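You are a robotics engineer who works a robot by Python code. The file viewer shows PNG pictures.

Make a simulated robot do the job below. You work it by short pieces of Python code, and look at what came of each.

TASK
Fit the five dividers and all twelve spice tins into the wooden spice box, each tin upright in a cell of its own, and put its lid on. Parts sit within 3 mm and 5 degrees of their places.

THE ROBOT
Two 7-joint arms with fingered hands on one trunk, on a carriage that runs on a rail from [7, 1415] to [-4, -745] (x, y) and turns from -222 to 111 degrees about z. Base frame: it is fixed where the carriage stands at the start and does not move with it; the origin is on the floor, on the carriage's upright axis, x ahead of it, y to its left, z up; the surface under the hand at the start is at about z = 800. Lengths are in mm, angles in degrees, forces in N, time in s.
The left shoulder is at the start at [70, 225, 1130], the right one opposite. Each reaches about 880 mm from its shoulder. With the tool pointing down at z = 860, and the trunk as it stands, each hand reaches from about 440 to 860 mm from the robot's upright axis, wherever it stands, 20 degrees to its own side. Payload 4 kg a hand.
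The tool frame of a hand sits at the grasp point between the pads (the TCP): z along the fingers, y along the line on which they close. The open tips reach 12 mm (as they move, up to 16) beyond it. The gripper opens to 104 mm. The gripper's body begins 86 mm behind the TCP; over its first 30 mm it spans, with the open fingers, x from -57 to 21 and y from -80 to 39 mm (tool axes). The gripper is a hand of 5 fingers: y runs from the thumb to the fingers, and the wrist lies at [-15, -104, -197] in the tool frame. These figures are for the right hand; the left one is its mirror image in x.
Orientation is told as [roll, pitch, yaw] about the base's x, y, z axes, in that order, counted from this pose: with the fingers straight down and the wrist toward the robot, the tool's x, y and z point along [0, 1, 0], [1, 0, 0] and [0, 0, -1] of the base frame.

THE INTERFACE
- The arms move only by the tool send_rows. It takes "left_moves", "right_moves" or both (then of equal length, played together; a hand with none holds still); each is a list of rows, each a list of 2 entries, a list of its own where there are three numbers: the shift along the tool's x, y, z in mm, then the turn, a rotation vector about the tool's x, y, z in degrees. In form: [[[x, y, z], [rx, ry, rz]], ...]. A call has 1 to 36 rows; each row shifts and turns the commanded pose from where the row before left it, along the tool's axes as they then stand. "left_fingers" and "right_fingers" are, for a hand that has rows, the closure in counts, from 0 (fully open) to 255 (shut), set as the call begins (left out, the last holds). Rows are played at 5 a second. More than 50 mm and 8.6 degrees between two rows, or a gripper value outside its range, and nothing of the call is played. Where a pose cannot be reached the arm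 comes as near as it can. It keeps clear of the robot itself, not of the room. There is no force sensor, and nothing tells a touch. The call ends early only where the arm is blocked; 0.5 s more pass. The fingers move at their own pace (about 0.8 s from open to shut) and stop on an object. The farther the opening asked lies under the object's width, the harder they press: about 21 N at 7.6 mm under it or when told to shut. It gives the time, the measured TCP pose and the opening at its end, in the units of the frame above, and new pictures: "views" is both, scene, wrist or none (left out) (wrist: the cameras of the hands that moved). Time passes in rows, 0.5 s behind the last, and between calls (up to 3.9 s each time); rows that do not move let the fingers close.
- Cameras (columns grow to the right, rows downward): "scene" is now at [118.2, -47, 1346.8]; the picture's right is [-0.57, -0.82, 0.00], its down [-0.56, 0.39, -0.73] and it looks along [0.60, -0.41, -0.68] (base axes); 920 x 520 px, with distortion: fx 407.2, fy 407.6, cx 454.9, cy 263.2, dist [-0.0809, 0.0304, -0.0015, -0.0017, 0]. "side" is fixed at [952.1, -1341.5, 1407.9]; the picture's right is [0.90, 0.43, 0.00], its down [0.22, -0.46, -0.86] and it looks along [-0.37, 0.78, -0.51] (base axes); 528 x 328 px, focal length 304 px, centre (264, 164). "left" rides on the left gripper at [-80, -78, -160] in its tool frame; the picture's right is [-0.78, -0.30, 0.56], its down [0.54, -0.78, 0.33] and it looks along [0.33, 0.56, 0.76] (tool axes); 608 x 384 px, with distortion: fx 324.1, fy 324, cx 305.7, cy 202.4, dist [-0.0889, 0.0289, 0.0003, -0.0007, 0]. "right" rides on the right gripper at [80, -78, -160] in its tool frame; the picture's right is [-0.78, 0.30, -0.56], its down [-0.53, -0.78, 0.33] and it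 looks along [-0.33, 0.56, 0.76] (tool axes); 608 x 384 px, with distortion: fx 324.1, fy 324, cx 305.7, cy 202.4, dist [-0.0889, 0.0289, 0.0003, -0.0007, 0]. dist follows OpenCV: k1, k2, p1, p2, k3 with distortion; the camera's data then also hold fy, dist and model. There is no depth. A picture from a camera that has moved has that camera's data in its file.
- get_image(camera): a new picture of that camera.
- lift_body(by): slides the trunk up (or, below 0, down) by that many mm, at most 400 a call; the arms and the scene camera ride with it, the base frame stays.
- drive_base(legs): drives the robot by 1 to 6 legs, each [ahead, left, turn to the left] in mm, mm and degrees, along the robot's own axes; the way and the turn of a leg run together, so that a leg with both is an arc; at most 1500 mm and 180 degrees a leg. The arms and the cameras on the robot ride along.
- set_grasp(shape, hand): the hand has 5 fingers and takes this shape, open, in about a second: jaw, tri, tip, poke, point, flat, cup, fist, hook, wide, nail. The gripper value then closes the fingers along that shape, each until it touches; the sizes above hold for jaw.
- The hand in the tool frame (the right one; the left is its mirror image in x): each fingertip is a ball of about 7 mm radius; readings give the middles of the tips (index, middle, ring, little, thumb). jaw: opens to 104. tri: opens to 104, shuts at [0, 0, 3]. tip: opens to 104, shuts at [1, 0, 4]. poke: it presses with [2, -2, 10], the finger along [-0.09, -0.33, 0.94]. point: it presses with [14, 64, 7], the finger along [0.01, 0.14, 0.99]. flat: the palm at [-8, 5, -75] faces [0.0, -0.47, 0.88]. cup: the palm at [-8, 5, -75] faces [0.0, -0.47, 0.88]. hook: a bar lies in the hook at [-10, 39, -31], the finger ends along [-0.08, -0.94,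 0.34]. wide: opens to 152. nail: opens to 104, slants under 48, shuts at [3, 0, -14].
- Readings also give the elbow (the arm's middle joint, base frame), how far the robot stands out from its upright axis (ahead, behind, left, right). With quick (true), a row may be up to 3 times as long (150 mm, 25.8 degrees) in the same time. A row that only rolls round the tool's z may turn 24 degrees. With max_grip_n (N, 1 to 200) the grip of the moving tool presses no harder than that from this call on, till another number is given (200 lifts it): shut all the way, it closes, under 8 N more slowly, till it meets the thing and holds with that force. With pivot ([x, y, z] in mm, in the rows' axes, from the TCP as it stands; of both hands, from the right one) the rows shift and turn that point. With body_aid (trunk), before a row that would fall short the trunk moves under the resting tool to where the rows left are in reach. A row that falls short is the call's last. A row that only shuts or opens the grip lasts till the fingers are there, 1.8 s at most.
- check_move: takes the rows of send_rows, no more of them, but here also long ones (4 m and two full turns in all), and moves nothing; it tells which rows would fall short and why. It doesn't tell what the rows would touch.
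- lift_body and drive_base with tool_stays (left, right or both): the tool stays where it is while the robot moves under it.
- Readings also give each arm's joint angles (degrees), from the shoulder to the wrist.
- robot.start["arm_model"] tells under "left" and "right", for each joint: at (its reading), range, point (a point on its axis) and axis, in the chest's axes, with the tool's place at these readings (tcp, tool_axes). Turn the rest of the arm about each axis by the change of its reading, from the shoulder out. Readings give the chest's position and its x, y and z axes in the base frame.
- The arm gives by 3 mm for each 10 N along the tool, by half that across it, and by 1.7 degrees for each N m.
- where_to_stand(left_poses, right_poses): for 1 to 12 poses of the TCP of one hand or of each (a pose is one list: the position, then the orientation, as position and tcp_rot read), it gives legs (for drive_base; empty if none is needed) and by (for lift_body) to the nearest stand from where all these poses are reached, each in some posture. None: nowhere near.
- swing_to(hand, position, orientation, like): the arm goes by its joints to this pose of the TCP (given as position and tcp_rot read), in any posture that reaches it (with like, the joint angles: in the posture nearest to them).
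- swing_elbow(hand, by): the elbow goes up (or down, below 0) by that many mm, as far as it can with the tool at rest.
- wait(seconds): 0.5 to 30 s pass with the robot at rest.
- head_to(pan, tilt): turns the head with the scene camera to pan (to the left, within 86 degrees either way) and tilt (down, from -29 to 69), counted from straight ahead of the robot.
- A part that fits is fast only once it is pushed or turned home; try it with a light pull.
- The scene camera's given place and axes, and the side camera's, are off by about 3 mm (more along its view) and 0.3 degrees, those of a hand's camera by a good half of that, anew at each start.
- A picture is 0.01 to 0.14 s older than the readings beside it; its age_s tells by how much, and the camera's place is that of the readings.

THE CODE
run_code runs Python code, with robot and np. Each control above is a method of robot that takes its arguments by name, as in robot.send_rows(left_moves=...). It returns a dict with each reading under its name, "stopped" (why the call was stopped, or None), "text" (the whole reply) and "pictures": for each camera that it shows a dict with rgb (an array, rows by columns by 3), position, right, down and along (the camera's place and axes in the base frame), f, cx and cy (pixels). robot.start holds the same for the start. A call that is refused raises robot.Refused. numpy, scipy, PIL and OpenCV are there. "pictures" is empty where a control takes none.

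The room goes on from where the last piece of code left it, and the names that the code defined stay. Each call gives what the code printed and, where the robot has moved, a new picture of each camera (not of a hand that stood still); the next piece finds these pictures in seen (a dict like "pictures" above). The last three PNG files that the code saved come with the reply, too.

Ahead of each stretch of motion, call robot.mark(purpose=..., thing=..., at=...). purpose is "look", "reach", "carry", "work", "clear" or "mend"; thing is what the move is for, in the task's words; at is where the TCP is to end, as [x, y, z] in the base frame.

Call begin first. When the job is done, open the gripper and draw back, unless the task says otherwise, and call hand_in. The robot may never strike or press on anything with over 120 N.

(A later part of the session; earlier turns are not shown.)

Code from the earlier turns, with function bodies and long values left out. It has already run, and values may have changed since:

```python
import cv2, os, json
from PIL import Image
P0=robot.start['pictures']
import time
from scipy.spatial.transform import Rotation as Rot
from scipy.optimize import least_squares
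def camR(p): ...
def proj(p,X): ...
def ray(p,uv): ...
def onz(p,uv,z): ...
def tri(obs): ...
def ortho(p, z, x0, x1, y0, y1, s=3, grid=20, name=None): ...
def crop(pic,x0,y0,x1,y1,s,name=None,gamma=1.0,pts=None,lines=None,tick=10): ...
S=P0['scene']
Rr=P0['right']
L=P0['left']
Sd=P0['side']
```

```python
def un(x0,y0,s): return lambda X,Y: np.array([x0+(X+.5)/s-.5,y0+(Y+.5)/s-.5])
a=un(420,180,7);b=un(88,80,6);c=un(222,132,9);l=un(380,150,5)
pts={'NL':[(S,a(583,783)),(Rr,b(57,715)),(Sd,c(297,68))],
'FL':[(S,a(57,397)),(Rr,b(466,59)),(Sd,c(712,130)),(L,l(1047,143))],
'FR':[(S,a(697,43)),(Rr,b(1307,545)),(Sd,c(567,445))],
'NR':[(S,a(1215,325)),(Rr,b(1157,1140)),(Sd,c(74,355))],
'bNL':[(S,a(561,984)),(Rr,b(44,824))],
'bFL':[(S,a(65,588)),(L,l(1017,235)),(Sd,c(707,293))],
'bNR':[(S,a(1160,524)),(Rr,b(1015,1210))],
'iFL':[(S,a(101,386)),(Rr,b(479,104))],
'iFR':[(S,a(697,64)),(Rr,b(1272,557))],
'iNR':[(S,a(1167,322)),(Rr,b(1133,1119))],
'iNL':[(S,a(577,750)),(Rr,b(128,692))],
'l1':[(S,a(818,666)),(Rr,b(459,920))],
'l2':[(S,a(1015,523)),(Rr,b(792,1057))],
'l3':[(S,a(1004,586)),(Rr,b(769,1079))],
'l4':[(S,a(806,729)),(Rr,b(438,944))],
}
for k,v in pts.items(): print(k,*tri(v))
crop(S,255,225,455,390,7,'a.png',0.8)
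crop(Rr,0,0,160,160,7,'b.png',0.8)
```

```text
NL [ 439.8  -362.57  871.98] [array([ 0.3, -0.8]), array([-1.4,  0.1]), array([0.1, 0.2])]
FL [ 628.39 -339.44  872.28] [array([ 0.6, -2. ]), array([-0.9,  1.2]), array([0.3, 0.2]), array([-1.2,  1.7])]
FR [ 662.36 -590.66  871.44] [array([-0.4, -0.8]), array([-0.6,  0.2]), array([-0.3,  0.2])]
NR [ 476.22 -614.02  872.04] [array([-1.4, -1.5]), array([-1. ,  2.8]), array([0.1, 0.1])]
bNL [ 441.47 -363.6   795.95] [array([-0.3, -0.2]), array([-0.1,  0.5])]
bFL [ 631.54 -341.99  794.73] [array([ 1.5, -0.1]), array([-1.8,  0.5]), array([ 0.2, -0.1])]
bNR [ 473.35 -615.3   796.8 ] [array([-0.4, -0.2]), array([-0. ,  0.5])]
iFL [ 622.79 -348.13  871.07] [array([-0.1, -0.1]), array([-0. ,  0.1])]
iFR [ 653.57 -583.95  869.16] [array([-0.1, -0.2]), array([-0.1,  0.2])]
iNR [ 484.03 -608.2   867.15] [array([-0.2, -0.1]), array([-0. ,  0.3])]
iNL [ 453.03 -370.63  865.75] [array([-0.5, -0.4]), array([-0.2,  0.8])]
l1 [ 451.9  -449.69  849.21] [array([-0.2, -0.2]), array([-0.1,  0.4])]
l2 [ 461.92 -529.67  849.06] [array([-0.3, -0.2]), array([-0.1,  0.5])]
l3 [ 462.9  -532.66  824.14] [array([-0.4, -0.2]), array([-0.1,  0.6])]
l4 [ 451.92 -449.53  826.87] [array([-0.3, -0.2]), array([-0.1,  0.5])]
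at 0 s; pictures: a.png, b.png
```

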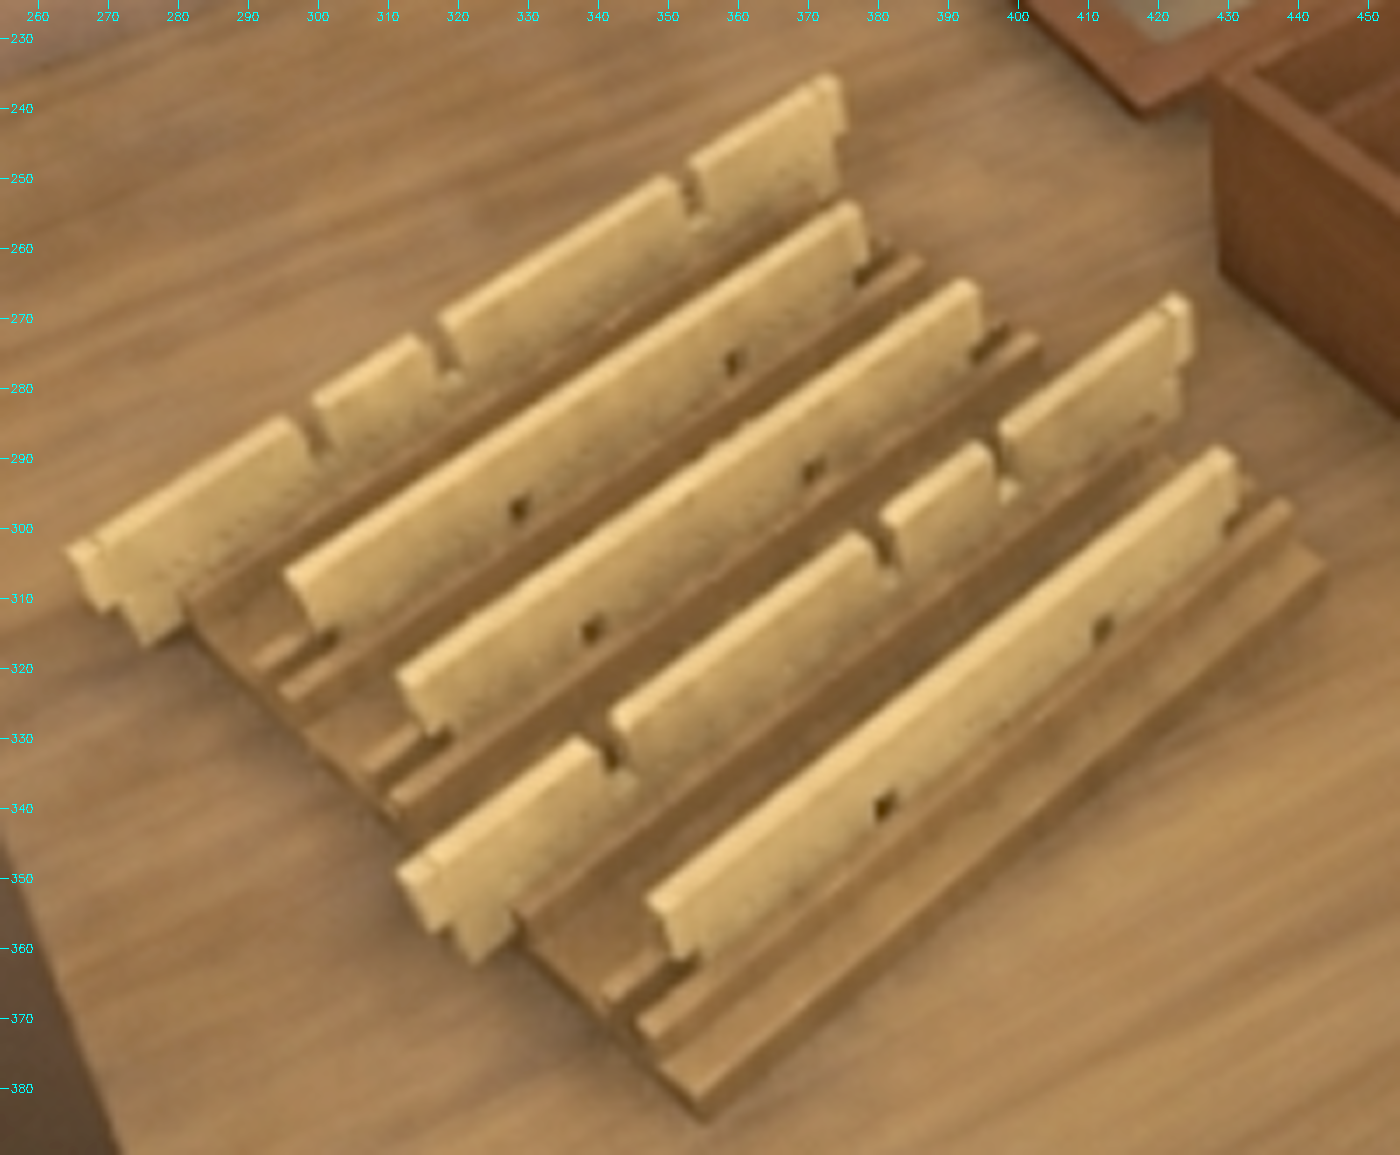

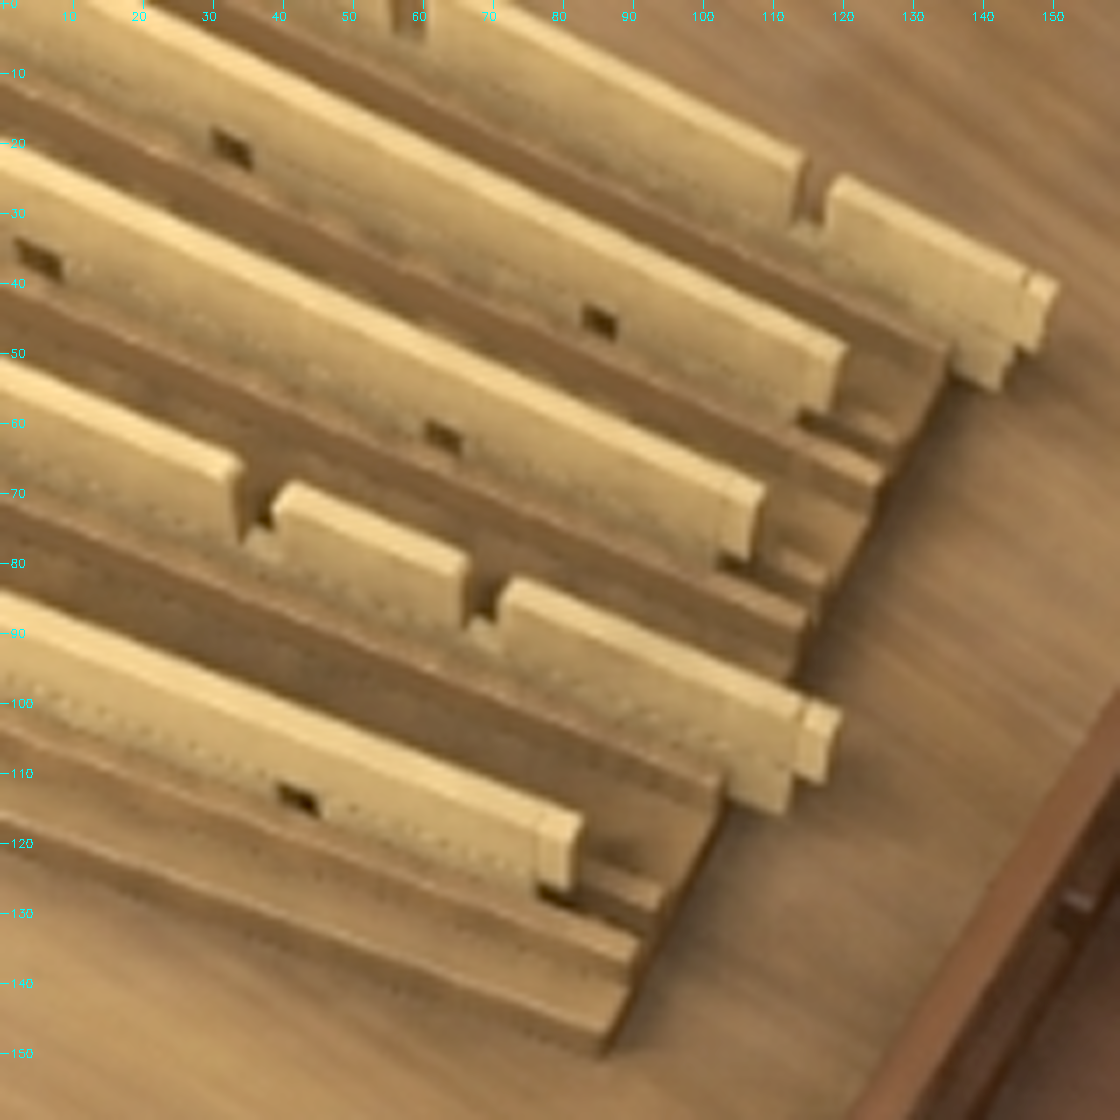

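```python
a2=un(255,225,7); b2=un(0,0,7)
pts.update({
'1L':[(S,a2(82,545)),(L,l(82,602))],'1R':[(S,a2(826,80)),(L,l(607,106)),(Rr,b2(1048,284))],
'1a':[(S,a2(300,408)),(L,l(213,476))],'1b':[(S,a2(428,325)),(L,l(302,397))],'1c':[(S,a2(680,168)),(L,l(484,222)),(Rr,b2(826,168))],
'2L':[(S,a2(297,573)),(L,l(243,645))],'2R':[(S,a2(849,208)),(L,l(655,260)),(Rr,b2(838,348))],
'2a':[(S,a2(519,510)),(L,l(398,542)),(Rr,b2(232,149))],'2b':[(S,a2(735,362)),(L,l(558,396)),(Rr,b2(600,322))],
'3L':[(S,a2(410,676)),(L,l(348,756))],'3R':[(S,a2(965,286)),(L,l(786,360)),(Rr,b2(757,492))],
'3a':[(S,a2(593,631)),(L,l(477,674)),(Rr,b2(40,262))],'3b':[(S,a2(813,472)),(L,l(646,522)),(Rr,b2(444,438))],
'4L':[(S,a2(412,872)),(L,l(377,947))],'4R':[(S,a2(1178,300)),(L,l(1019,388)),(Rr,b2(833,713))],
'4a':[(S,a2(600,727)),(L,l(511,833))],'4b':[(S,a2(872,525)),(L,l(729,646)),(Rr,b2(262,477))],'4c':[(S,a2(993,435)),(L,l(838,552)),(Rr,b2(490,570))],
'5L':[(S,a2(659,900)),(L,l(581,1016))],'5R':[(S,a2(1221,455)),(L,l(1096,591)),(Rr,b2(576,822))],
'5b':[(S,a2(1103,629)),(Rr,b2(298,800))],
})
def corr(p,d):
    q=dict(p); R=camR(p)
    q['position']=p['position']+d[:3]@R
    R2=Rot.from_rotvec(np.radians(d[3:])).as_matrix().T@R
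    q['right'],q['down'],q['along']=R2
    return q
cams=[S,Rr,L,Sd]; sig=[(3,3,4,.3,.3,.3),(1.7,1.7,2.3,.17,.17,.17),(1.7,1.7,2.3,.17,.17,.17),(3,3,4,.3,.3,.3)]
keys=[k for k in pts if k not in('FL','NR','NL','FR')]+['FL','NR','NL','FR']
X0=np.array([tri(pts[k])[0] for k in keys])
ci=lambda p:[i for i,c_ in enumerate(cams) if c_ is p][0]
def res(x):
    cs=[corr(cams[i],x[6*i:6*i+6]) for i in range(4)]
    X=x[24:].reshape(-1,3); r=[x[:24]/np.array(sig).ravel()]
    for k,Xk in zip(keys,X):
        for p,uv in pts[k]: r.append((proj(cs[ci(p)],Xk)[0]-uv)/0.4)
    return np.concatenate(r)
o=least_squares(res,np.r_[np.zeros(24),X0.ravel()],loss='soft_l1')
print(o.x[:24].reshape(4,6)); XX=dict(zip(keys,o.x[24:].reshape(-1,3)))
for k in keys: print(k,XX[k],X0[keys.index(k)])
print(np.sqrt(np.mean(res(o.x)[24:]**2))*.4)
for d in '12345':
    A,B=XX[d+'L'],XX[d+'R']; u=(B-A)/np.linalg.norm(B-A)
    print(d,(A+B)/2,np.linalg.norm(B-A),np.degrees(np.arctan2(u[0],-u[1])),[round((XX[d+s]-(A+B)/2)@u,1) for s in 'abc' if d+s in XX])
```

```text
[[ 1.22 -2.72  0.2   0.04 -0.03 -0.17]
 [-0.03  0.03 -1.69  0.02  0.04 -0.01]
 [ 0.06  0.33  4.23 -0.   -0.06  0.01]
 [-0.49  0.24 -0.63  0.05  0.08  0.01]]
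bNL [ 439.95 -363.73  802.38] [ 441.47 -363.6   795.95]
bFL [ 632.03 -340.37  797.72] [ 631.54 -341.99  794.73]
bNR [ 471.1  -612.12  805.06] [ 473.35 -615.3   796.8 ]
iFL [ 620.29 -348.17  875.79] [ 622.79 -348.13  871.07]
iFR [ 650.64 -581.99  874.71] [ 653.57 -583.95  869.16]
iNR [ 481.49 -605.07  874.56] [ 484.03 -608.2   867.15]
iNL [ 451.52 -370.6   871.5 ] [ 453.03 -370.63  865.75]
l1 [ 450.12 -448.86  855.63] [ 451.9  -449.69  849.21]
l2 [ 459.93 -527.79  856.04] [ 461.92 -529.67  849.06]
l3 [ 460.97 -530.75  831.41] [ 462.9  -532.66  824.14]
l4 [ 450.19 -448.72  833.51] [ 451.92 -449.53  826.87]
1L [657.16 -41.8  849.24] [657.26 -41.17 846.16]
1R [ 714.15 -264.84  848.95] [ 714.53 -265.62  846.58]
1a [ 673.54 -100.14  848.  ] [674.11 -99.99 844.26]
1b [ 681.49 -137.44  849.87] [ 682.32 -137.62  845.84]
1c [ 703.72 -215.82  847.5 ] [ 703.49 -216.21  845.57]
2L [620.36 -82.   848.64] [620.04 -81.64 845.66]
2R [ 663.35 -246.87  848.14] [ 663.69 -247.56  845.64]
2a [ 631.88 -137.27  826.21] [ 632.05 -137.37  823.65]
2b [ 648.42 -203.47  826.76] [ 648.45 -203.84  824.51]
3L [576.9  -93.58 847.51] [576.04 -93.25 844.96]
3R [ 619.36 -258.05  848.13] [ 619.2  -258.67  845.95]
3a [ 585.   -137.06  825.98] [ 584.87 -137.1   823.66]
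3b [ 602.18 -203.08  826.21] [ 601.92 -203.46  824.1 ]
4L [525.9  -74.62 847.17] [524.41 -74.15 845.36]
4R [ 583.54 -298.99  849.43] [ 582.84 -299.85  847.71]
4a [ 538.65 -123.59  848.33] [ 537.41 -123.39  846.04]
4b [ 558.4  -200.75  848.25] [ 557.88 -201.02  846.4 ]
4c [ 567.49 -237.89  849.43] [ 566.95 -238.35  847.58]
5L [ 489.77 -115.38  847.61] [ 487.98 -115.08  845.98]
5R [ 531.87 -280.68  848.86] [ 531.19 -281.21  846.96]
5b [ 516.69 -237.39  827.09] [ 518.66 -236.34  821.81]
FL [ 630.6  -338.63  872.72] [ 628.39 -339.44  872.28]
NR [ 477.32 -614.43  873.67] [ 476.22 -614.02  872.04]
NL [ 439.93 -363.3   874.23] [ 439.8  -362.57  871.98]
FR [ 662.8  -591.28  873.24] [ 662.36 -590.66  871.44]
0.2837441178825987
1 [ 685.65 -153.32  849.09] 230.2022574615854 14.334385107275667 [np.float64(-54.5), np.float64(-16.4), np.float64(65.0)]
2 [ 641.86 -164.43  848.39] 170.38758595837768 14.611805369333458 [np.float64(-28.7), np.float64(39.5)]
3 [ 598.13 -175.81  847.82] 169.86911027150023 14.474200232022072 [np.float64(-40.9), np.float64(27.3)]
4 [ 554.72 -186.8   848.3 ] 231.66454562340178 14.406530824177135 [np.float64(-65.2), np.float64(14.4), np.float64(52.7)]
5 [ 510.82 -198.03  848.24] 170.58750990102087 14.289517147192946 [np.float64(39.4)]
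at 0 s; pictures: none, as the robot has not moved
```

```python
AM=robot.start['arm_model']
R0=np.array([[0,1,0],[1,0,0],[0,0,-1.]]).T
def rpy2R(r): return Rot.from_euler('xyz',r,degrees=True).as_matrix()@R0
def R2rpy(R): return Rot.from_matrix(R@R0.T).as_euler('xyz',degrees=True)
def Rz(a): return Rot.from_euler('z',a,degrees=True).as_matrix()
def rod(ax,th):
    K=np.array([[0,-ax[2],ax[1]],[ax[2],0,-ax[0]],[-ax[1],ax[0],0]])
    return np.eye(3)+np.sin(th)*K+(1-np.cos(th))*K@K
KM={h:dict(at=np.array(AM[h]['at']),pt=np.array(AM[h]['point']),ax=np.array(AM[h]['axis'])/np.linalg.norm(AM[h]['axis'],axis=1,keepdims=True),tcp=np.array(AM[h]['tcp']),R=Rot.from_matrix(np.array(AM[h]['tool_axes']).T).as_matrix(),rg=np.array(AM[h]['range'])) for h in('left','right')}
def fk(h,q,full=False):
    m=KM[h]; R=np.eye(3); t=np.zeros(3); P=[];A=[]
    for i in range(7):
        P.append(R@m['pt'][i]+t); A.append(R@m['ax'][i])
        Ri=rod(m['ax'][i],np.radians(q[i]-m['at'][i])); t=t+R@(m['pt'][i]-Ri@m['pt'][i]); R=R@Ri
    p=R@m['tcp']+t; Rt=R@m['R']
    if full: return p,Rt,np.array(P),np.array(A)
    return p,Rt
def ik(h,p,R,q0,it=60,center=0.15):
    m=KM[h]; q=np.array(q0,float); lo,hi=m['rg'][:,0],m['rg'][:,1]
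    for k in range(it):
        pc,Rc,P,A=fk(h,q,True)
        e=np.r_[(p-pc)/300,Rot.from_matrix(R@Rc.T).as_rotvec()]
        J=np.vstack([np.cross(A,pc-P).T/300,A.T])
        Ji=J.T@np.linalg.inv(J@J.T+1e-4*np.eye(6))
        u=(q-(lo+hi)/2)/((hi-lo)/2); g=-u**5*center if k<it-10 else np.zeros(7)
        dq=Ji@e+(np.eye(7)-Ji@J)@g
        n=np.abs(dq).max()
        if n>.3: dq*=.3/n
        q=np.clip(q+np.degrees(dq),lo,hi)
    pc,Rc=fk(h,q)
    return q,np.linalg.norm(p-pc),np.degrees(Rot.from_matrix(R@Rc.T).magnitude()),np.minimum(q-lo,hi-q).min()
def tochest(stand,p,R):
    y,hd,z=stand; C=Rz(hd)
    return C.T@(np.array(p)-[0,y,z]),C.T@R
def trypath(h,stand,way,q0,n=6):
    q=np.array(q0,float);out=[]
    for i,(p,yaw) in enumerate(way):
        if i==0: steps=[(p,yaw)]
        else: steps=[(np.array(way[i-1][0])*(1-s)+np.array(p)*s,way[i-1][1]*(1-s)+yaw*s) for s in np.linspace(0,1,n+1)[1:]]
        worst=0
        for pp,yy in steps:
            q,ep,er,mg=ik(h,*tochest(stand,pp,rpy2R([0,0,yy])),q,it=25 if i else 80); worst=max(worst,ep+er)
        out.append((q.round(0),round(worst,1),round(mg)))
    return out
qL=robot.start['left_joint angles'];qR=robot.start['right_joint angles']
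for stand in [(-300,0,1130),(-450,0,1130),(-450,0,1250),(-300,0,1250)]:
  for h,q0 in(('left',qL),('right',qR)):
    print(stand,h)
    for nm,way in {'D1':[([686,-160,838],14),([590,-480,838],8)],'D4a':[([555,-187,838],14),([523,-480,838],-172)],'D4b':[([555,-187,838],14),([523,-480,838],188)],'D2':[([642,-165,838],14),([560,-540,838],98)],'D3':[([598,-176,838],14),([545,-423,838],-82)]}.items():
        print('  ',nm,trypath(h,stand,way,q0))
```

```text
(-300, 0, 1130) left
   D1 [(array([  89.,   28., -105.,   81., -127.,   64.,  -99.]), np.float64(0.0), 37), (array([  89.,  -15., -107.,   62., -122.,   75.,  -85.]), np.float64(0.0), 8)]
   D4a [(array([  91.,   33., -108.,  110., -133.,   78.,  -79.]), np.float64(0.0), 31), (array([  81.,  -23.,  -62.,    5.,  -82.,  110., -172.]), np.float64(247.2), 0)]
   D4b [(array([  91.,   33., -108.,  110., -133.,   78.,  -79.]), np.float64(0.0), 31), (array([ 81., -17., -90.,  19., -65., 105.,  57.]), np.float64(139.4), 6)]
   D2 [(array([  89.,   31., -105.,   92., -130.,   69.,  -92.]), np.float64(0.0), 34), (array([  49.,  -23.,  -71.,    2.,  -78.,   53., -172.]), np.float64(424.7), 0)]
   D3 [(array([  90.,   33., -106.,  102., -132.,   73.,  -85.]), np.float64(0.0), 32), (array([  78.,   10.,  -88.,   76.,  -89.,   52., -172.]), np.float64(47.8), 0)]
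(-300, 0, 1130) right
   D1 [(array([-66., 147.,  61.,  85.,  60., -49.,  90.]), np.float64(403.4), 0), (array([-65., 145.,  39., 106.,  52., -36.,  88.]), np.float64(335.4), 1)]
   D4a [(array([-66., 147.,  62., 106.,  52., -60., 104.]), np.float64(303.8), 0), (array([-64., 147.,  22.,  80., 157., -74., 172.]), np.float64(296.8), 0)]
   D4b [(array([-66., 147.,  62., 106.,  52., -60., 104.]), np.float64(303.8), 0), (array([ -66.,  147.,   47.,   74.,  136.,  -91., -152.]), np.float64(206.2), 0)]
   D2 [(array([-66., 147.,  61.,  92.,  57., -53.,  95.]), np.float64(369.9), 0), (array([ -66.,  141.,   36.,   78.,  164.,  -55., -102.]), np.float64(274.1), 0)]
   D3 [(array([-66., 147.,  62.,  99.,  55., -56.,  99.]), np.float64(334.2), 0), (array([-66., 147.,  56.,  96.,  88., -92., 160.]), np.float64(308.0), 0)]
(-450, 0, 1130) left
   D1 [(array([  86.,   45., -100.,   83., -126.,   57., -115.]), np.float64(0.0), 38), (array([  92.,   10., -108.,   90., -127.,   74.,  -81.]), np.float64(0.0), 33)]
   D4a [(array([  80.,   59.,  -95.,  114., -137.,   70.,  -99.]), np.float64(0.0), 27), (array([  84.,  -23.,  -66.,    2.,  -91.,  111., -172.]), np.float64(238.6), 0)]
   D4b [(array([  80.,   59.,  -95.,  114., -137.,   70.,  -99.]), np.float64(0.0), 27), (array([  86.,   -2., -104.,   47.,  -52.,   98.,   56.]), np.float64(0.0), 17)]
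   D2 [(array([  84.,   51.,  -98.,   94., -130.,   61., -109.]), np.float64(0.0), 34), (array([  84.,  -23., -107.,   28.,  -97.,  112.,  -29.]), np.float64(52.0), 0)]
   D3 [(array([  82.,   55.,  -96.,  105., -134.,   66., -104.]), np.float64(0.0), 30), (array([  71.,   31.,  -78.,   89.,  -88.,   59., -172.]), np.float64(65.3), 0)]
(-450, 0, 1130) right
   D1 [(array([-66., 147.,  65.,  85.,  57., -59., 103.]), np.float64(569.9), 0), (array([-66., 147.,  54., 103.,  54., -51.,  96.]), np.float64(502.3), 0)]
   D4a [(array([-66., 147.,  67., 103.,  53., -69., 115.]), np.float64(483.8), 0), (array([-62., 147.,  25.,  85., 164., -63., 172.]), np.float64(471.4), 0)]
   D4b [(array([-66., 147.,  67., 103.,  53., -69., 115.]), np.float64(483.8), 0), (array([ -66.,  147.,   57.,   74.,  139.,  -87., -139.]), np.float64(383.3), 0)]
   D2 [(array([-66., 147.,  66.,  91.,  56., -62., 107.]), np.float64(541.8), 0), (array([-66., 147.,  45.,  83., 159., -44., -86.]), np.float64(444.3), 0)]
   D3 [(array([-66., 147.,  67.,  97.,  54., -66., 111.]), np.float64(510.6), 0), (array([-66., 147.,  63.,  92.,  95., -95., 172.]), np.float64(483.7), 0)]
(-450, 0, 1250) left
   D1 [(array([  74.,   40., -102.,   72., -135.,   46., -108.]), np.float64(0.0), 29), (array([  78.,    7., -113.,   80., -139.,   67.,  -78.]), np.float64(0.0), 25)]
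   D4a [(array([  65.,   53.,  -96.,  104., -152.,   61.,  -93.]), np.float64(0.0), 12), (array([  68.,  -13.,  -70.,   24.,  -90.,  104., -170.]), np.float64(250.8), 2)]
   D4b [(array([  65.,   53.,  -96.,  104., -152.,   61.,  -93.]), np.float64(0.0), 12), (array([ 71., -10., -96.,  27., -70.,  98.,  45.]), np.float64(0.0), 13)]
   D2 [(array([  71.,   46.,  -99.,   84., -141.,   51., -103.]), np.float64(0.0), 23), (array([  70.,  -23., -105.,   23., -110.,  105.,  -28.]), np.float64(67.0), 0)]
   D3 [(array([  68.,   50.,  -97.,   95., -147.,   56.,  -97.]), np.float64(0.0), 17), (array([  63.,   27.,  -83.,   77.,  -89.,   49., -172.]), np.float64(83.0), 0)]
(-450, 0, 1250) right
   D1 [(array([-66., 147.,  58.,  89.,  44., -57., 119.]), np.float64(638.2), 0), (array([-66., 147.,  43., 102.,  35., -46., 116.]), np.float64(575.4), 0)]
   D4a [(array([-66., 147.,  59., 106.,  39., -70., 130.]), np.float64(563.9), 0), (array([-66., 147.,  21.,  82., 164., -53., 172.]), np.float64(548.8), 0)]
   D4b [(array([-66., 147.,  59., 106.,  39., -70., 130.]), np.float64(563.9), 0), (array([-66., 147.,  47.,  74., -40.,  74.,  36.]), np.float64(468.8), 0)]
   D2 [(array([-66., 147.,  58.,  95.,  42., -62., 122.]), np.float64(613.6), 0), (array([-66., 147.,  34.,  80.,  -1.,  34.,  72.]), np.float64(522.9), 0)]
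   D3 [(array([-66., 147.,  58., 101.,  41., -66., 126.]), np.float64(586.4), 0), (array([-66., 147.,  55.,  93.,  89., -84., 172.]), np.float64(560.7), 0)]
(-300, 0, 1250) left
   D1 [(array([  77.,   23., -108.,   70., -136.,   55.,  -94.]), np.float64(0.0), 28), (array([  73.,  -19., -111.,   49., -132.,   67.,  -85.]), np.float64(0.0), 4)]
   D4a [(array([  77.,   30., -112.,  100., -147.,   71.,  -74.]), np.float64(0.0), 17), (array([  69.,  -23.,  -68.,    2.,  -83.,  106., -172.]), np.float64(281.8), 0)]
   D4b [(array([  77.,   30., -112.,  100., -147.,   71.,  -74.]), np.float64(0.0), 17), (array([ 69., -15., -86.,  22., -79.,  98.,  54.]), np.float64(128.8), 8)]
   D2 [(array([  77.,   27., -108.,   82., -141.,   60.,  -87.]), np.float64(0.0), 23), (array([  69.,  -23., -102.,    2., -115.,  108.,  -30.]), np.float64(353.7), 0)]
   D3 [(array([  77.,   29., -110.,   92., -144.,   66.,  -80.]), np.float64(0.0), 20), (array([  68.,    6.,  -93.,   64.,  -89.,   43., -172.]), np.float64(65.6), 0)]
(-300, 0, 1250) right
   D1 [(array([-66., 147.,  52.,  87.,  44., -45., 109.]), np.float64(484.2), 0), (array([-66., 147.,  29., 100.,  25., -31., 118.]), np.float64(423.7), 0)]
   D4a [(array([ 49.,   3., -74.,  79.,  16., -73.,  60.]), np.float64(0.0), 26), (array([  51.,  -23.,   51.,   59.,  -72., -115.,  149.]), np.float64(97.3), 0)]
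   D4b [(array([ 49.,   3., -74.,  79.,  16., -73.,  60.]), np.float64(0.0), 26), (array([  71.,   20.,  -95.,   57.,   99., -103., -150.]), np.float64(0.0), 12)]
   D2 [(array([-66., 147.,  52.,  94.,  41., -50., 113.]), np.float64(455.1), 0), (array([-66., 147.,  21.,  72.,  10.,  48.,  54.]), np.float64(370.7), 0)]
   D3 [(array([ 54.,  -2., -74.,  67.,  20., -66.,  57.]), np.float64(0.0), 21), (array([  49.,   13.,  -67.,   79.,   22., -115.,  132.]), np.float64(19.9), 0)]
at 0 s; pictures: none, as the robot has not moved
```

```python
def ik2(h,p,R,q0,it=40):
    # weighted DLS with joint-limit avoidance
    m=KM[h]; q=np.array(q0,float); lo,hi=m['rg'][:,0],m['rg'][:,1]
    for k in range(it):
        pc,Rc,P,A=fk(h,q,True)
        e=np.r_[(p-pc)/300,Rot.from_matrix(R@Rc.T).as_rotvec()]
        J=np.vstack([np.cross(A,pc-P).T/300,A.T])
        Ji=J.T@np.linalg.inv(J@J.T+1e-4*np.eye(6))
        g=(np.exp(-(q-lo)/15)-np.exp(-(hi-q)/15))*(0.6 if k<it-5 else 0)
        dq=Ji@e+(np.eye(7)-Ji@J)@g
        n=np.abs(dq).max()
        if n>.2: dq*=.2/n
        q=np.clip(q+np.degrees(dq),lo,hi)
    pc,Rc,P,A=fk(h,q,True)
    return q,np.linalg.norm(p-pc)+np.degrees(Rot.from_matrix(R@Rc.T).magnitude()),np.minimum(q-lo,hi-q).min(),P[3]
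def yawmap(h,stand,p,q0,yaws):
    # walk from the present pose
    pc,Rc=fk(h,q0); pt,Rt=tochest(stand,p,rpy2R([0,0,0])); q=np.array(q0,float)
    for s in np.linspace(0,1,9)[1:]: q,*_=ik2(h,pc*(1-s)+pt*s,Rt,q,12)
    res={}
    for sgn in(1,-1):
        qq=q.copy()
        for y in range(0,sgn*211,sgn*15):
            qq,e,mg,el=ik2(h,*tochest(stand,p,rpy2R([0,0,y])),qq,25)
            if e>1: break
            res[y]=(round(mg),qq.round(0),el.round(0))
    return res
t0=time.time()
for stand in [(-480,0,1130),(-600,0,1130),(-600,0,1230)]:
    print(stand)
    for h,q0,ps in(('left',qL,[[686,-160,838],[555,-187,838],[523,-480,838],[560,-540,838],[545,-423,838]]),('right',qR,[[500,-390,856],[620,-560,856],[430,-745,856],[770,-930,856],[500,-900,856],[795,-480,825]])):
        for p in ps:
            r=yawmap(h,stand,p,q0,None)
            print(' ',h,p,' '.join(f'{y}:{r[y][0]}' for y in sorted(r)))
print(time.time()-t0)
```

```text
(-480, 0, 1130)
  left [686, -160, 838] -15:8 0:34 15:39 30:36 45:38 60:35 75:28 90:23 105:18 120:8
  left [555, -187, 838] -30:5 -15:31 0:32 15:27 30:28 45:30 60:25 75:22 90:19 105:17 120:15 135:13 150:12 165:11 180:11 195:13 210:17
  left [523, -480, 838] -60:14 -45:37 -30:32 -15:29 0:32 15:33 30:28 45:24 60:21 75:18 90:15 105:13 120:11 135:9 150:10 165:12 180:16 195:22 210:30
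  left [560, -540, 838] -60:9 -45:35 -30:36 -15:33 0:32 15:27 30:22 45:17 60:12 75:8 90:4 105:0
  left [545, -423, 838] -45:27 -30:35 -15:30 0:30 15:34 30:30 45:26 60:23 75:20 90:17 105:14 120:12 135:10 150:10 165:11 180:14 195:20 210:26
  right [500, -390, 856] 
  right [620, -560, 856] 
  right [430, -745, 856] -90:0 -75:3 -60:6 -45:8 -30:6 -15:5 0:6 15:8 30:12 45:17 60:12 75:23 90:18 105:14 120:11 135:8 150:5 165:4 180:2 195:0
  right [770, -930, 856] 
  right [500, -900, 856] -135:5 -120:12 -105:13 -90:15 -75:17 -60:20 -45:27 -30:26 -15:27 0:30 15:35 30:41 45:47 60:44 75:36 90:29 105:23 120:18 135:14 150:11 165:8 180:7
  right [795, -480, 825] 
(-600, 0, 1130)
  left [686, -160, 838] 0:10 15:36 30:41 45:38 60:40 75:35 90:29 105:23
  left [555, -187, 838] -15:3 0:31 15:34 30:29 45:29 60:30 75:25 90:21 105:18 120:15 135:13 150:11 165:9 180:8 195:7 210:9
  left [523, -480, 838] -45:21 -30:28 -15:26 0:26 15:27 30:29 45:26 60:23 75:21 90:19 105:17 120:15 135:14 150:14 165:15 180:18 195:22 210:28
  left [560, -540, 838] -45:24 -30:37 -15:31 0:30 15:34 30:31 45:26 60:23 75:20 90:17 105:14 120:11 135:9 150:8 165:9 180:12 195:17 210:24
  left [545, -423, 838] -45:5 -30:31 -15:29 0:27 15:28 30:31 45:27 60:24 75:21 90:19 105:17 120:15 135:14 150:13 165:13 180:15 195:18 210:23
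  right [500, -390, 856] 
  right [620, -560, 856] 
  right [430, -745, 856] 0:3 15:6 30:9 45:11 60:12 75:0 90:9 105:6 120:4 135:1
  right [770, -930, 856] 
  right [500, -900, 856] -90:1 -75:3 -60:7 -45:9 -30:12 -15:16 0:19 15:21 30:21 45:18 60:13 75:8 90:4 105:1
  right [795, -480, 825] 
(-600, 0, 1230)
  left [686, -160, 838] 0:8 15:39 30:36 45:34 60:37 75:41 90:33
  left [555, -187, 838] -15:9 0:34 15:22 30:18 45:20 60:26 75:33 90:28 105:24 120:21 135:19 150:17 165:14 180:12 195:11 210:11
  left [523, -480, 838] -45:27 -30:22 -15:14 0:13 15:18 30:25 45:28 60:24 75:22 90:20 105:19 120:18 135:17 150:17 165:18 180:21 195:25 210:31
  left [560, -540, 838] -45:29 -30:25 -15:18 0:19 15:23 30:30 45:28 60:24 75:21 90:18 105:16 120:13 135:11 150:10 165:10 180:13 195:19 210:26
  left [545, -423, 838] -45:16 -30:30 -15:18 0:14 15:16 30:22 45:30 60:26 75:23 90:21 105:20 120:18 135:17 150:16 165:17 180:18 195:22 210:27
  right [500, -390, 856] 
  right [620, -560, 856] 
  right [430, -745, 856] 
  right [770, -930, 856] 
  right [500, -900, 856] -105:8 -90:16 -75:18 -60:18 -45:21 -30:27 -15:26 0:27 15:30 30:34 45:40 60:46 75:52 90:44 105:37 120:31 135:27 150:23 165:19 180:17 195:11 210:2
  right [795, -480, 825] 
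2.9886209964752197
at 0 s; pictures: none, as the robot has not moved
```

```python
rng=np.random.default_rng(0)
def fams(h,stand,p,yaw,n=30):
    m=KM[h];out=[]
    for i in range(n):
        q,e,mg,el=ik2(h,*tochest(stand,p,rpy2R([0,0,yaw])),rng.uniform(m['rg'][:,0],m['rg'][:,1]),80)
        if e<1 and not any(np.abs(q-o[0]).max()<25 for o in out): out.append((q.round(0),round(mg),el.round(0)))
    return out
for yaw in(8,53,98,-37):
    print(yaw)
    for o in fams('right',(-520,0,1130),[550,-477,856],yaw): print('  ',o)
print('left')
for o in fams('left',(-520,0,1130),[598,-176,838],194): print('  ',o)
print(robot.where_to_stand(left_poses=[[686,-160,838,0,0,14],[523,-480,838,0,0,188],[598,-176,838,0,0,194],[545,-423,838,0,0,98],[560,-540,838,0,0,98],[510,-198,838,0,0,14]],right_poses=[[500,-390,856,0,0,8],[620,-560,856,0,0,8],[430,-745,856,0,0,40],[770,-930,856,0,0,0],[795,-480,825,0,0,0]])['text'])
```

```text
8
   (array([  92.,   15., -106.,  100., -129.,   70.,  -91.]), 35, array([ 404., -292.,    8.]))
   (array([ 66.,  15., -76., 100.,  33., -88.,  69.]), 27, array([ 377., -294., -130.]))
53
   (array([  37.,   -2.,  -29.,   96., -151.,   92.,  168.]), 4, array([ 288., -204., -261.]))
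   (array([ 79.,  24., -89.,  96.,  66., -53.,  24.]), 47, array([ 382., -347.,  -59.]))
   (array([  94.,   22., -108.,   96., -107.,   40., -149.]), 23, array([ 391., -337.,   15.]))
98
   (array([ 79.,  19., -87.,  77., -73.,  60., 132.]), 40, array([ 392., -318.,  -60.]))
   (array([ 74.,  19., -79.,  77., 100., -65., -47.]), 42, array([ 387., -315.,  -85.]))
-37
   (array([  98.,   -1., -113.,   87., -111.,   89.,  -53.]), 22, array([ 407., -200.,   40.]))
   (array([  33.,  -23.,  -33.,   87.,  143.,  112., -122.]), 0, array([ 253.,  -83., -249.]))
   (array([  96.,   -0., -110.,   87.,   67.,  -91.,  127.]), 23, array([ 409., -205.,   29.]))
left
   (array([  87.,   22., -117.,   25.,  -56.,  112.,   15.]), 3, array([390., 338., -25.]))
   (array([  85.,   23., -108.,   25.,  116., -114., -164.]), 1, array([389., 341., -33.]))
   (array([ 88.,   1., 120.,  25.,  57., 112., -10.]), 3, array([409., 248., -24.]))
   (array([  86.,    0.,  111.,   25., -114., -114.,  169.]), 1, array([409., 244., -31.]))
legs: None
by: None
at 0 s; pictures: scene, side
```

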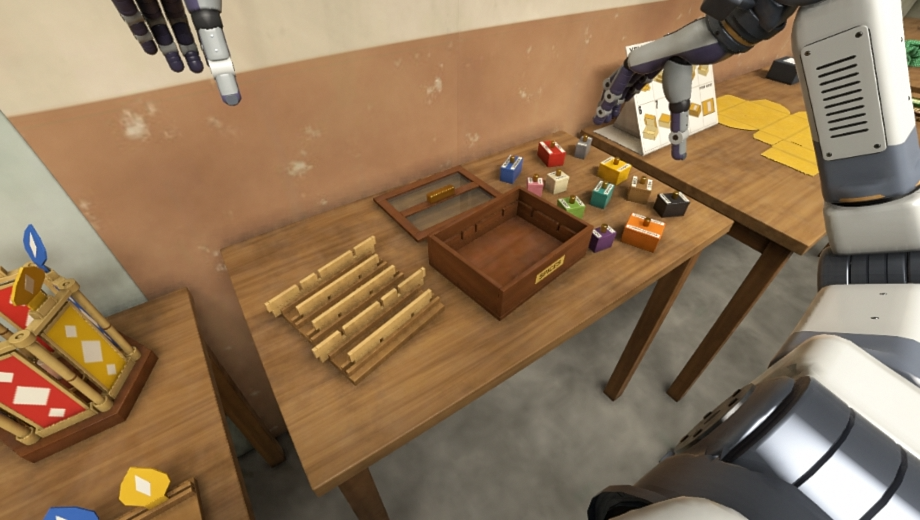

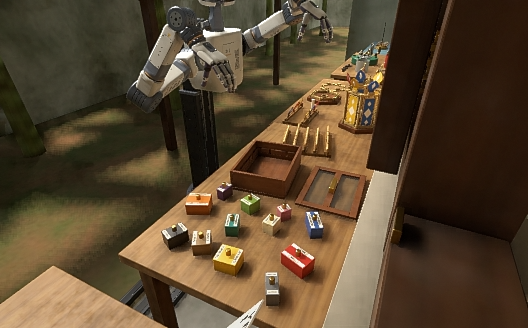

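```python
way=[([686,-160,838],14),([686,-160,930],14),([590,-480,930],8),([590,-480,838],8),([555,-187,930],14),([555,-187,838],14),([555,-187,930],14),([523,-480,930],188),([523,-480,838],188),([523,-480,930],188),([598,-176,930],194),([598,-176,838],194),([598,-176,930],194),([545,-423,930],98),([545,-423,838],98),([642,-165,930],14),([642,-165,838],14),([560,-540,930],98),([560,-540,838],98),([510,-198,930],14),([510,-198,838],14)]
def evalway(h,stand,way,q0,verbose=False):
    q=np.array(q0,float); M=99;E=0
    q,*_=ik2(h,*tochest(stand,way[0][0],rpy2R([0,0,way[0][1]])),q,40)
    for i in range(1,len(way)):
        n=max(1,int(abs(way[i][1]-way[i-1][1])/30))
        for s in np.linspace(0,1,n+1)[1:]:
            pp=np.array(way[i-1][0])*(1-s)+np.array(way[i][0])*s; yy=way[i-1][1]*(1-s)+way[i][1]*s
            q,e,mg,el=ik2(h,*tochest(stand,pp,rpy2R([0,0,yy])),q,16); M=min(M,mg);E=max(E,e)
        if verbose: print(way[i],q.round(0),round(mg),round(e,1),Rz(stand[1])@el+[0,stand[0],stand[2]])
    return round(M),round(E)
for hd in(0,-15,-30,-45):
    for z in(1130,1200,1270):
        print(hd,z,[(y,evalway('left',(y,hd,z),way,[89,28,-105,81,-127,64,-99])) for y in(-380,-450,-520,-590)])
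```

```text
0 1130 [(-380, (0, 937)), (-450, (0, 55)), (-520, (0, 9)), (-590, (0, 41))]
0 1200 [(-380, (0, 1361)), (-450, (0, 127)), (-520, (0, 1392)), (-590, (1, 25))]
0 1270 [(-380, (0, 859)), (-450, (0, 1410)), (-520, (0, 1391)), (-590, (0, 1389))]
-15 1130 [(-380, (2, 0)), (-450, (6, 0)), (-520, (3, 0)), (-590, (0, 3))]
-15 1200 [(-380, (1, 0)), (-450, (9, 0)), (-520, (8, 0)), (-590, (5, 0))]
-15 1270 [(-380, (0, 1013)), (-450, (0, 2)), (-520, (0, 4)), (-590, (0, 2))]
-30 1130 [(-380, (0, 14)), (-450, (1, 0)), (-520, (0, 43)), (-590, (0, 75))]
-30 1200 [(-380, (0, 0)), (-450, (2, 0)), (-520, (2, 0)), (-590, (0, 2))]
-30 1270 [(-380, (0, 22)), (-450, (0, 38)), (-520, (0, 37)), (-590, (5, 0))]
-45 1130 [(-380, (0, 70)), (-450, (0, 10)), (-520, (0, 67)), (-590, (0, 84))]
-45 1200 [(-380, (0, 41)), (-450, (0, 9)), (-520, (1, 0)), (-590, (0, 10))]
-45 1270 [(-380, (0, 61)), (-450, (0, 36)), (-520, (0, 0)), (-590, (0, 3))]
at 0 s; pictures: none, as the robot has not moved
```

```python
for st in[(-480,-15,1200),(-480,-20,1200),(-500,-12,1180)]:
    print(st,evalway('left',st,way,[89,28,-105,81,-127,64,-99],True))
```

```text
([686, -160, 930], 14) [  79.   74.  -89.   95. -126.   60. -118.] 38 0.0 [ 315.44    1.36 1179.09]
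([590, -480, 930], 8) [  89.   38. -101.  109. -132.   84.  -80.] 31 0.0 [ 446.8  -167.36 1189.44]
([590, -480, 838], 8) [  84.   34. -111.  103. -140.   75.  -72.] 24 0.0 [ 450.75 -186.53 1160.78]
([555, -187, 930], 14) [  89.   88. -103.  125. -135.   67. -102.] 19 0.0 [ 244.02   38.58 1194.8 ]
([555, -187, 838], 14) [  69.   83.  -99.  118. -149.   58.  -91.] 15 0.0 [ 268.7    27.3  1174.28]
([555, -187, 930], 14) [  74.   88.  -88.  125. -135.   67. -102.] 19 0.0 [ 243.31   38.78 1191.87]
([523, -480, 930], 188) [  94.   28. -110.   76.  -48.   89.   63.] 26 0.0 [ 460.89 -221.76 1215.7 ]
([523, -480, 838], 188) [  82.   26. -107.   69.  -55.   85.   59.] 30 0.0 [ 459.88 -234.24 1152.64]
([523, -480, 930], 188) [  92.   29. -107.   76.  -50.   90.   65.] 25 0.0 [ 460.69 -218.93 1206.51]
([598, -176, 930], 194) [  96.   53. -117.   59.  -56.  105.   32.] 10 0.0 [ 404.91  -86.13 1214.87]
([598, -176, 838], 194) [  83.   49. -112.   52.  -58.   98.   27.] 17 0.0 [ 415.26 -105.07 1163.23]
([598, -176, 930], 194) [  96.   53. -117.   59.  -55.  105.   32.] 10 0.0 [ 404.98  -86.27 1215.24]
([545, -423, 930], 98) [ 105.   21. -125.   91.  -78.   99.   -5.] 16 0.0 [ 457.46 -257.04 1273.86]
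([545, -423, 838], 98) [  92.   21. -122.   85.  -88.   96.   -4.] 19 0.0 [ 466.   -264.09 1198.62]
([642, -165, 930], 14) [  94.   79. -107.  106. -128.   59. -111.] 36 0.0 [ 291.11   17.   1199.52]
([642, -165, 838], 14) [  75.   75. -100.  100. -139.   51. -102.] 25 0.0 [ 308.04    5.19 1168.22]
([560, -540, 930], 98) [ 100.    2. -122.   67.  -73.  102.   -9.] 13 0.0 [ 450.44 -370.52 1250.73]
([560, -540, 838], 98) [  88.    1. -120.   61.  -83.  100.   -9.] 15 0.0 [ 451.19 -378.49 1175.71]
([510, -198, 930], 14) [  95.   92. -111.  134. -139.   70.  -98.] 10 0.0 [ 221.76   45.93 1193.59]
([510, -198, 838], 14) [  69.   85. -103.  127. -155.   62.  -85.] 9 0.0 [ 253.28   34.36 1179.22]
(-480, -15, 1200) (9, 0)
([686, -160, 930], 14) [  74.   82.  -85.   99. -126.   59. -118.] 38 0.0 [ 315.81    0.36 1184.05]
([590, -480, 930], 8) [  86.   45.  -98.  113. -134.   87.  -79.] 28 0.0 [ 457.67 -164.48 1179.8 ]
([590, -480, 838], 8) [  82.   41. -110.  107. -141.   77.  -71.] 23 0.0 [ 462.92 -184.28 1158.16]
([555, -187, 930], 14) [  86.   97. -101.  127. -136.   66. -103.] 17 0.0 [ 239.73   33.94 1197.6 ]
([555, -187, 838], 14) [  67.   90. -100.  121. -151.   56.  -88.] 13 0.0 [ 274.06   21.54 1189.52]
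([555, -187, 930], 14) [  70.   97.  -86.  127. -136.   64. -101.] 17 0.0 [ 242.46   33.03 1207.92]
([523, -480, 930], 188) [  94.   37. -110.   82.  -49.   88.   66.] 27 0.0 [ 473.69 -213.52 1214.54]
([523, -480, 838], 188) [  82.   34. -106.   76.  -57.   84.   62.] 31 0.0 [ 473.61 -226.1  1154.21]
([523, -480, 930], 188) [  92.   37. -106.   82.  -51.   89.   67.] 26 0.0 [ 473.29 -210.66 1204.44]
([598, -176, 930], 194) [  97.   62. -116.   65.  -58.  105.   34.] 10 0.0 [ 406.56  -77.49 1212.18]
([598, -176, 838], 194) [  82.   58. -111.   58.  -60.   97.   29.] 18 0.0 [ 419.09  -96.2  1167.26]
([598, -176, 930], 194) [  97.   62. -116.   65.  -58.  105.   34.] 10 0.0 [ 406.64  -77.61 1212.58]
([545, -423, 930], 98) [ 106.   29. -125.   96.  -79.   99.   -2.] 16 0.0 [ 472.92 -252.09 1272.99]
([545, -423, 838], 98) [  92.   28. -122.   90.  -89.   96.   -1.] 19 0.0 [ 481.81 -260.7  1199.94]
([642, -165, 930], 14) [  93.   88. -105.  109. -129.   60. -112.] 35 0.0 [ 288.71   15.16 1196.11]
([642, -165, 838], 14) [  73.   83. -100.  103. -140.   49. -100.] 24 0.0 [ 311.8     2.32 1178.14]
([560, -540, 930], 98) [ 102.   10. -123.   74.  -72.  101.   -6.] 14 0.0 [ 469.93 -366.95 1258.2 ]
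([560, -540, 838], 98) [  89.    9. -121.   68.  -82.   98.   -5.] 17 0.0 [ 472.67 -375.53 1184.72]
([510, -198, 930], 14) [  94.  101. -110.  136. -139.   70. -100.] 8 0.0 [ 213.14   40.54 1189.63]
([510, -198, 838], 14) [  68.   93. -105.  129. -157.   59.  -82.] 7 0.0 [ 258.44   27.75 1194.73]
(-480, -20, 1200) (7, 0)
([686, -160, 930], 14) [  83.   71.  -90.   93. -123.   60. -123.] 41 0.0 [ 304.85  -12.   1164.29]
([590, -480, 930], 8) [  91.   37. -101.  109. -130.   83.  -83.] 32 0.0 [ 431.53 -168.19 1182.03]
([590, -480, 838], 8) [  86.   34. -110.  104. -138.   75.  -75.] 26 0.0 [ 436.21 -184.43 1150.7 ]
([555, -187, 930], 14) [  92.   86. -102.  123. -131.   67. -107.] 21 0.0 [ 226.99   27.23 1177.17]
([555, -187, 838], 14) [  73.   82.  -99.  117. -145.   58.  -97.] 19 0.0 [ 247.13   18.69 1157.07]
([555, -187, 930], 14) [  78.   86.  -88.  123. -131.   68. -108.] 21 0.0 [ 226.13   27.44 1172.06]
([523, -480, 930], 188) [  97.   26. -111.   75.  -46.   91.   62.] 24 0.0 [ 448.03 -228.81 1210.56]
([523, -480, 838], 188) [  85.   25. -108.   70.  -54.   87.   58.] 28 0.0 [ 449.63 -238.91 1147.05]
([523, -480, 930], 188) [  95.   27. -108.   75.  -48.   92.   63.] 23 0.0 [ 448.15 -226.12 1202.24]
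([598, -176, 930], 194) [  99.   48. -120.   55.  -54.  107.   29.] 8 0.0 [ 397.84 -106.17 1205.9 ]
([598, -176, 838], 194) [  86.   45. -114.   48.  -58.  101.   24.] 14 0.0 [ 407.57 -121.97 1152.07]
([598, -176, 930], 194) [  99.   48. -120.   55.  -54.  107.   29.] 8 0.0 [ 397.89 -106.28 1206.18]
([545, -423, 930], 98) [ 108.   20. -125.   91.  -77.   99.   -8.] 16 0.0 [ 441.99 -260.29 1269.78]
([545, -423, 838], 98) [  95.   20. -122.   86.  -87.   96.   -6.] 19 0.0 [ 454.26 -265.68 1195.08]
([642, -165, 930], 14) [  96.   77. -107.  103. -124.   60. -115.] 40 0.0 [ 278.22    4.52 1185.3 ]
([642, -165, 838], 14) [  78.   73. -100.   98. -135.   51. -108.] 29 0.0 [ 292.25   -4.83 1152.39]
([560, -540, 930], 98) [ 103.    1. -123.   68.  -71.  103.  -12.] 12 0.0 [ 439.73 -373.32 1246.95]
([560, -540, 838], 98) [  90.    0. -120.   63.  -82.  100.  -10.] 15 0.0 [ 444.95 -379.47 1172.6 ]
([510, -198, 930], 14) [  99.   91. -110.  132. -134.   70. -103.] 12 0.0 [ 202.08   34.81 1175.63]
([510, -198, 838], 14) [  73.   85. -102.  126. -150.   61.  -91.] 14 0.0 [ 227.94   26.43 1162.48]
(-500, -12, 1180) (8, 0)
at 0 s; pictures: none, as the robot has not moved
```

```python
robot.mark(purpose='reach',thing='dividers',at=[530,-710,1285])
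r=robot.lift_body(by=60)
r=robot.drive_base(legs=[[57,-488,-14]])
print(r['text'])
robot.mark(purpose='look',thing='spice box',at=[530,-710,1285])
r=robot.head_to(pan=10,tilt=52)
print(r['text'])
last=r
```

```text
t: 4.7
left_position: [528.6, -710.0, 1284.1]
left_tcp_rot: [0.0, 0.0, -13.5]
left_opening: 103.7
left_shape: jaw
left_fingertips: [[-6.2, 58.1, 2.7], [11.1, 58.8, 4.2], [27.8, 60.1, 0.8], [43.4, 56.6, -18.4], [-0.6, -58.5, 1.6]]
left_joint angles: [119.0, 0.4, -77.6, 67.2, -102.3, 98.1, -114.9]
left_elbow: [401.2, -378.1, 1357.9]
right_position: [252.8, -1083.5, 1184.8]
right_tcp_rot: [0.0, 0.0, -13.5]
right_opening: 103.6
right_shape: jaw
right_fingertips: [[6.8, 58.1, 2.6], [-11.6, 58.8, 4.3], [-28.2, 59.5, 0.0], [-42.9, 57.3, -19.3], [0.6, -58.7, 1.9]]
right_joint angles: [7.5, 76.1, 44.6, 109.0, 82.8, -107.3, 9.4]
right_elbow: [-39.7, -1061.3, 1123.5]
trunk travel left (down, up): [-685.0, 255.0]
robot x, y, heading: [-3.2, -494.1, -13.5]
stands out: [643.0, 610.0, 2101.0, 621.0]
chest position: [-1.9, -495.3, 1188.7]
chest axes: [[0.9723, -0.2337, -0.0002], [0.2337, 0.9723, 0.0006], [0.0001, -0.0006, 1.0]]
head pan, tilt: [-34.6, 43.1]
t: 6.2
left_position: [528.1, -711.0, 1284.7]
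left_tcp_rot: [0.0, 0.0, -13.5]
left_opening: 103.7
left_shape: jaw
left_fingertips: [[-6.2, 58.1, 2.7], [11.1, 58.8, 4.2], [27.8, 60.1, 0.8], [43.4, 56.6, -18.4], [-0.6, -58.5, 1.6]]
left_joint angles: [119.0, 0.4, -77.6, 67.2, -102.3, 98.1, -114.9]
left_elbow: [401.2, -378.1, 1357.9]
right_position: [252.7, -1083.0, 1185.2]
right_tcp_rot: [0.0, 0.0, -13.5]
right_opening: 103.6
right_shape: jaw
right_fingertips: [[6.8, 58.1, 2.6], [-11.6, 58.8, 4.3], [-28.2, 59.5, 0.0], [-42.9, 57.3, -19.3], [0.6, -58.7, 1.9]]
right_joint angles: [7.5, 76.1, 44.6, 109.0, 82.8, -107.3, 9.4]
right_elbow: [-39.7, -1061.3, 1123.5]
trunk travel left (down, up): [-685.0, 255.0]
robot x, y, heading: [-3.2, -494.3, -13.5]
stands out: [643.0, 610.0, 2101.0, 620.0]
chest position: [-2.0, -494.8, 1188.7]
chest axes: [[0.9723, -0.2336, 0.0], [0.2336, 0.9723, 0.0], [0.0, 0.0, 1.0]]
head pan, tilt: [10.0, 52.0]
at 6 s; pictures: scene, right, left, side
```

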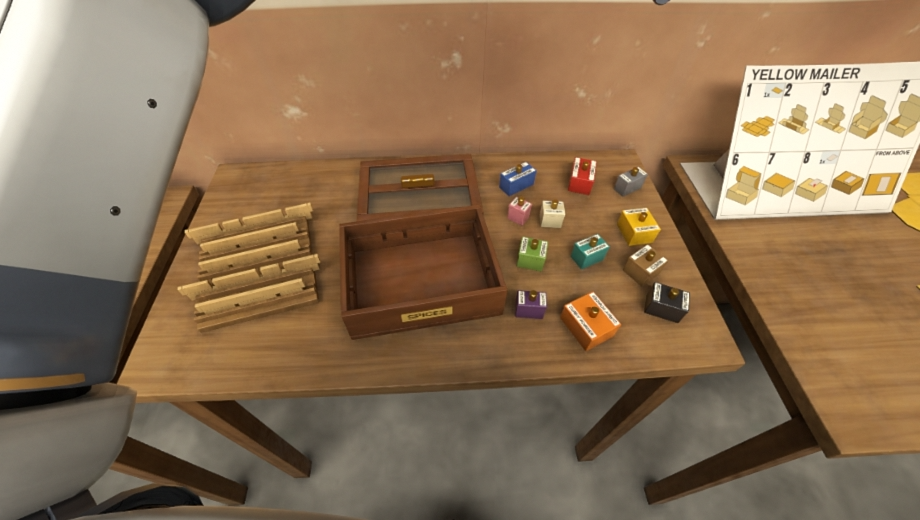

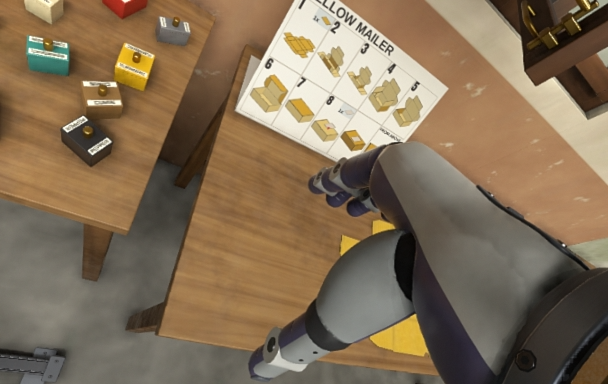

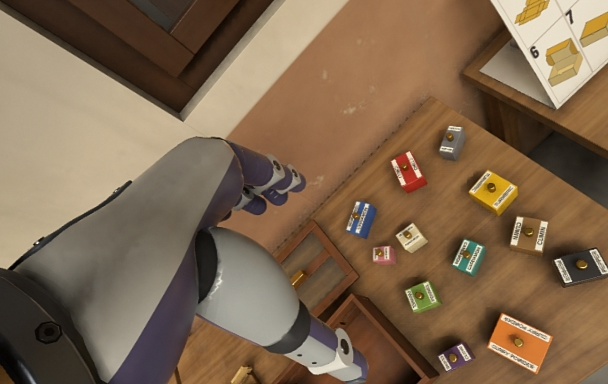

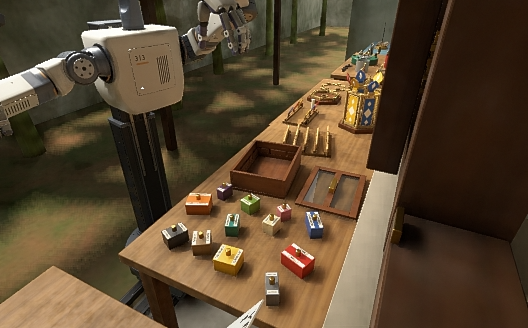

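```python
P1=dict(seen); S1=P1['scene'];L1=P1['left'];R1=P1['right']
print(S1['position'],L1['position'])
crop(S1,330,145,515,345,6,'a.png',0.65)
crop(S1,492,150,698,355,6,'b.png',0.8)
crop(L1,338,115,608,384,5,'c.png',0.8)
```

```text
[ 121.5 -510.5 1394.2] [ 434.8 -769.3 1445.2]
at 6 s; pictures: a.png, b.png, c.png
```

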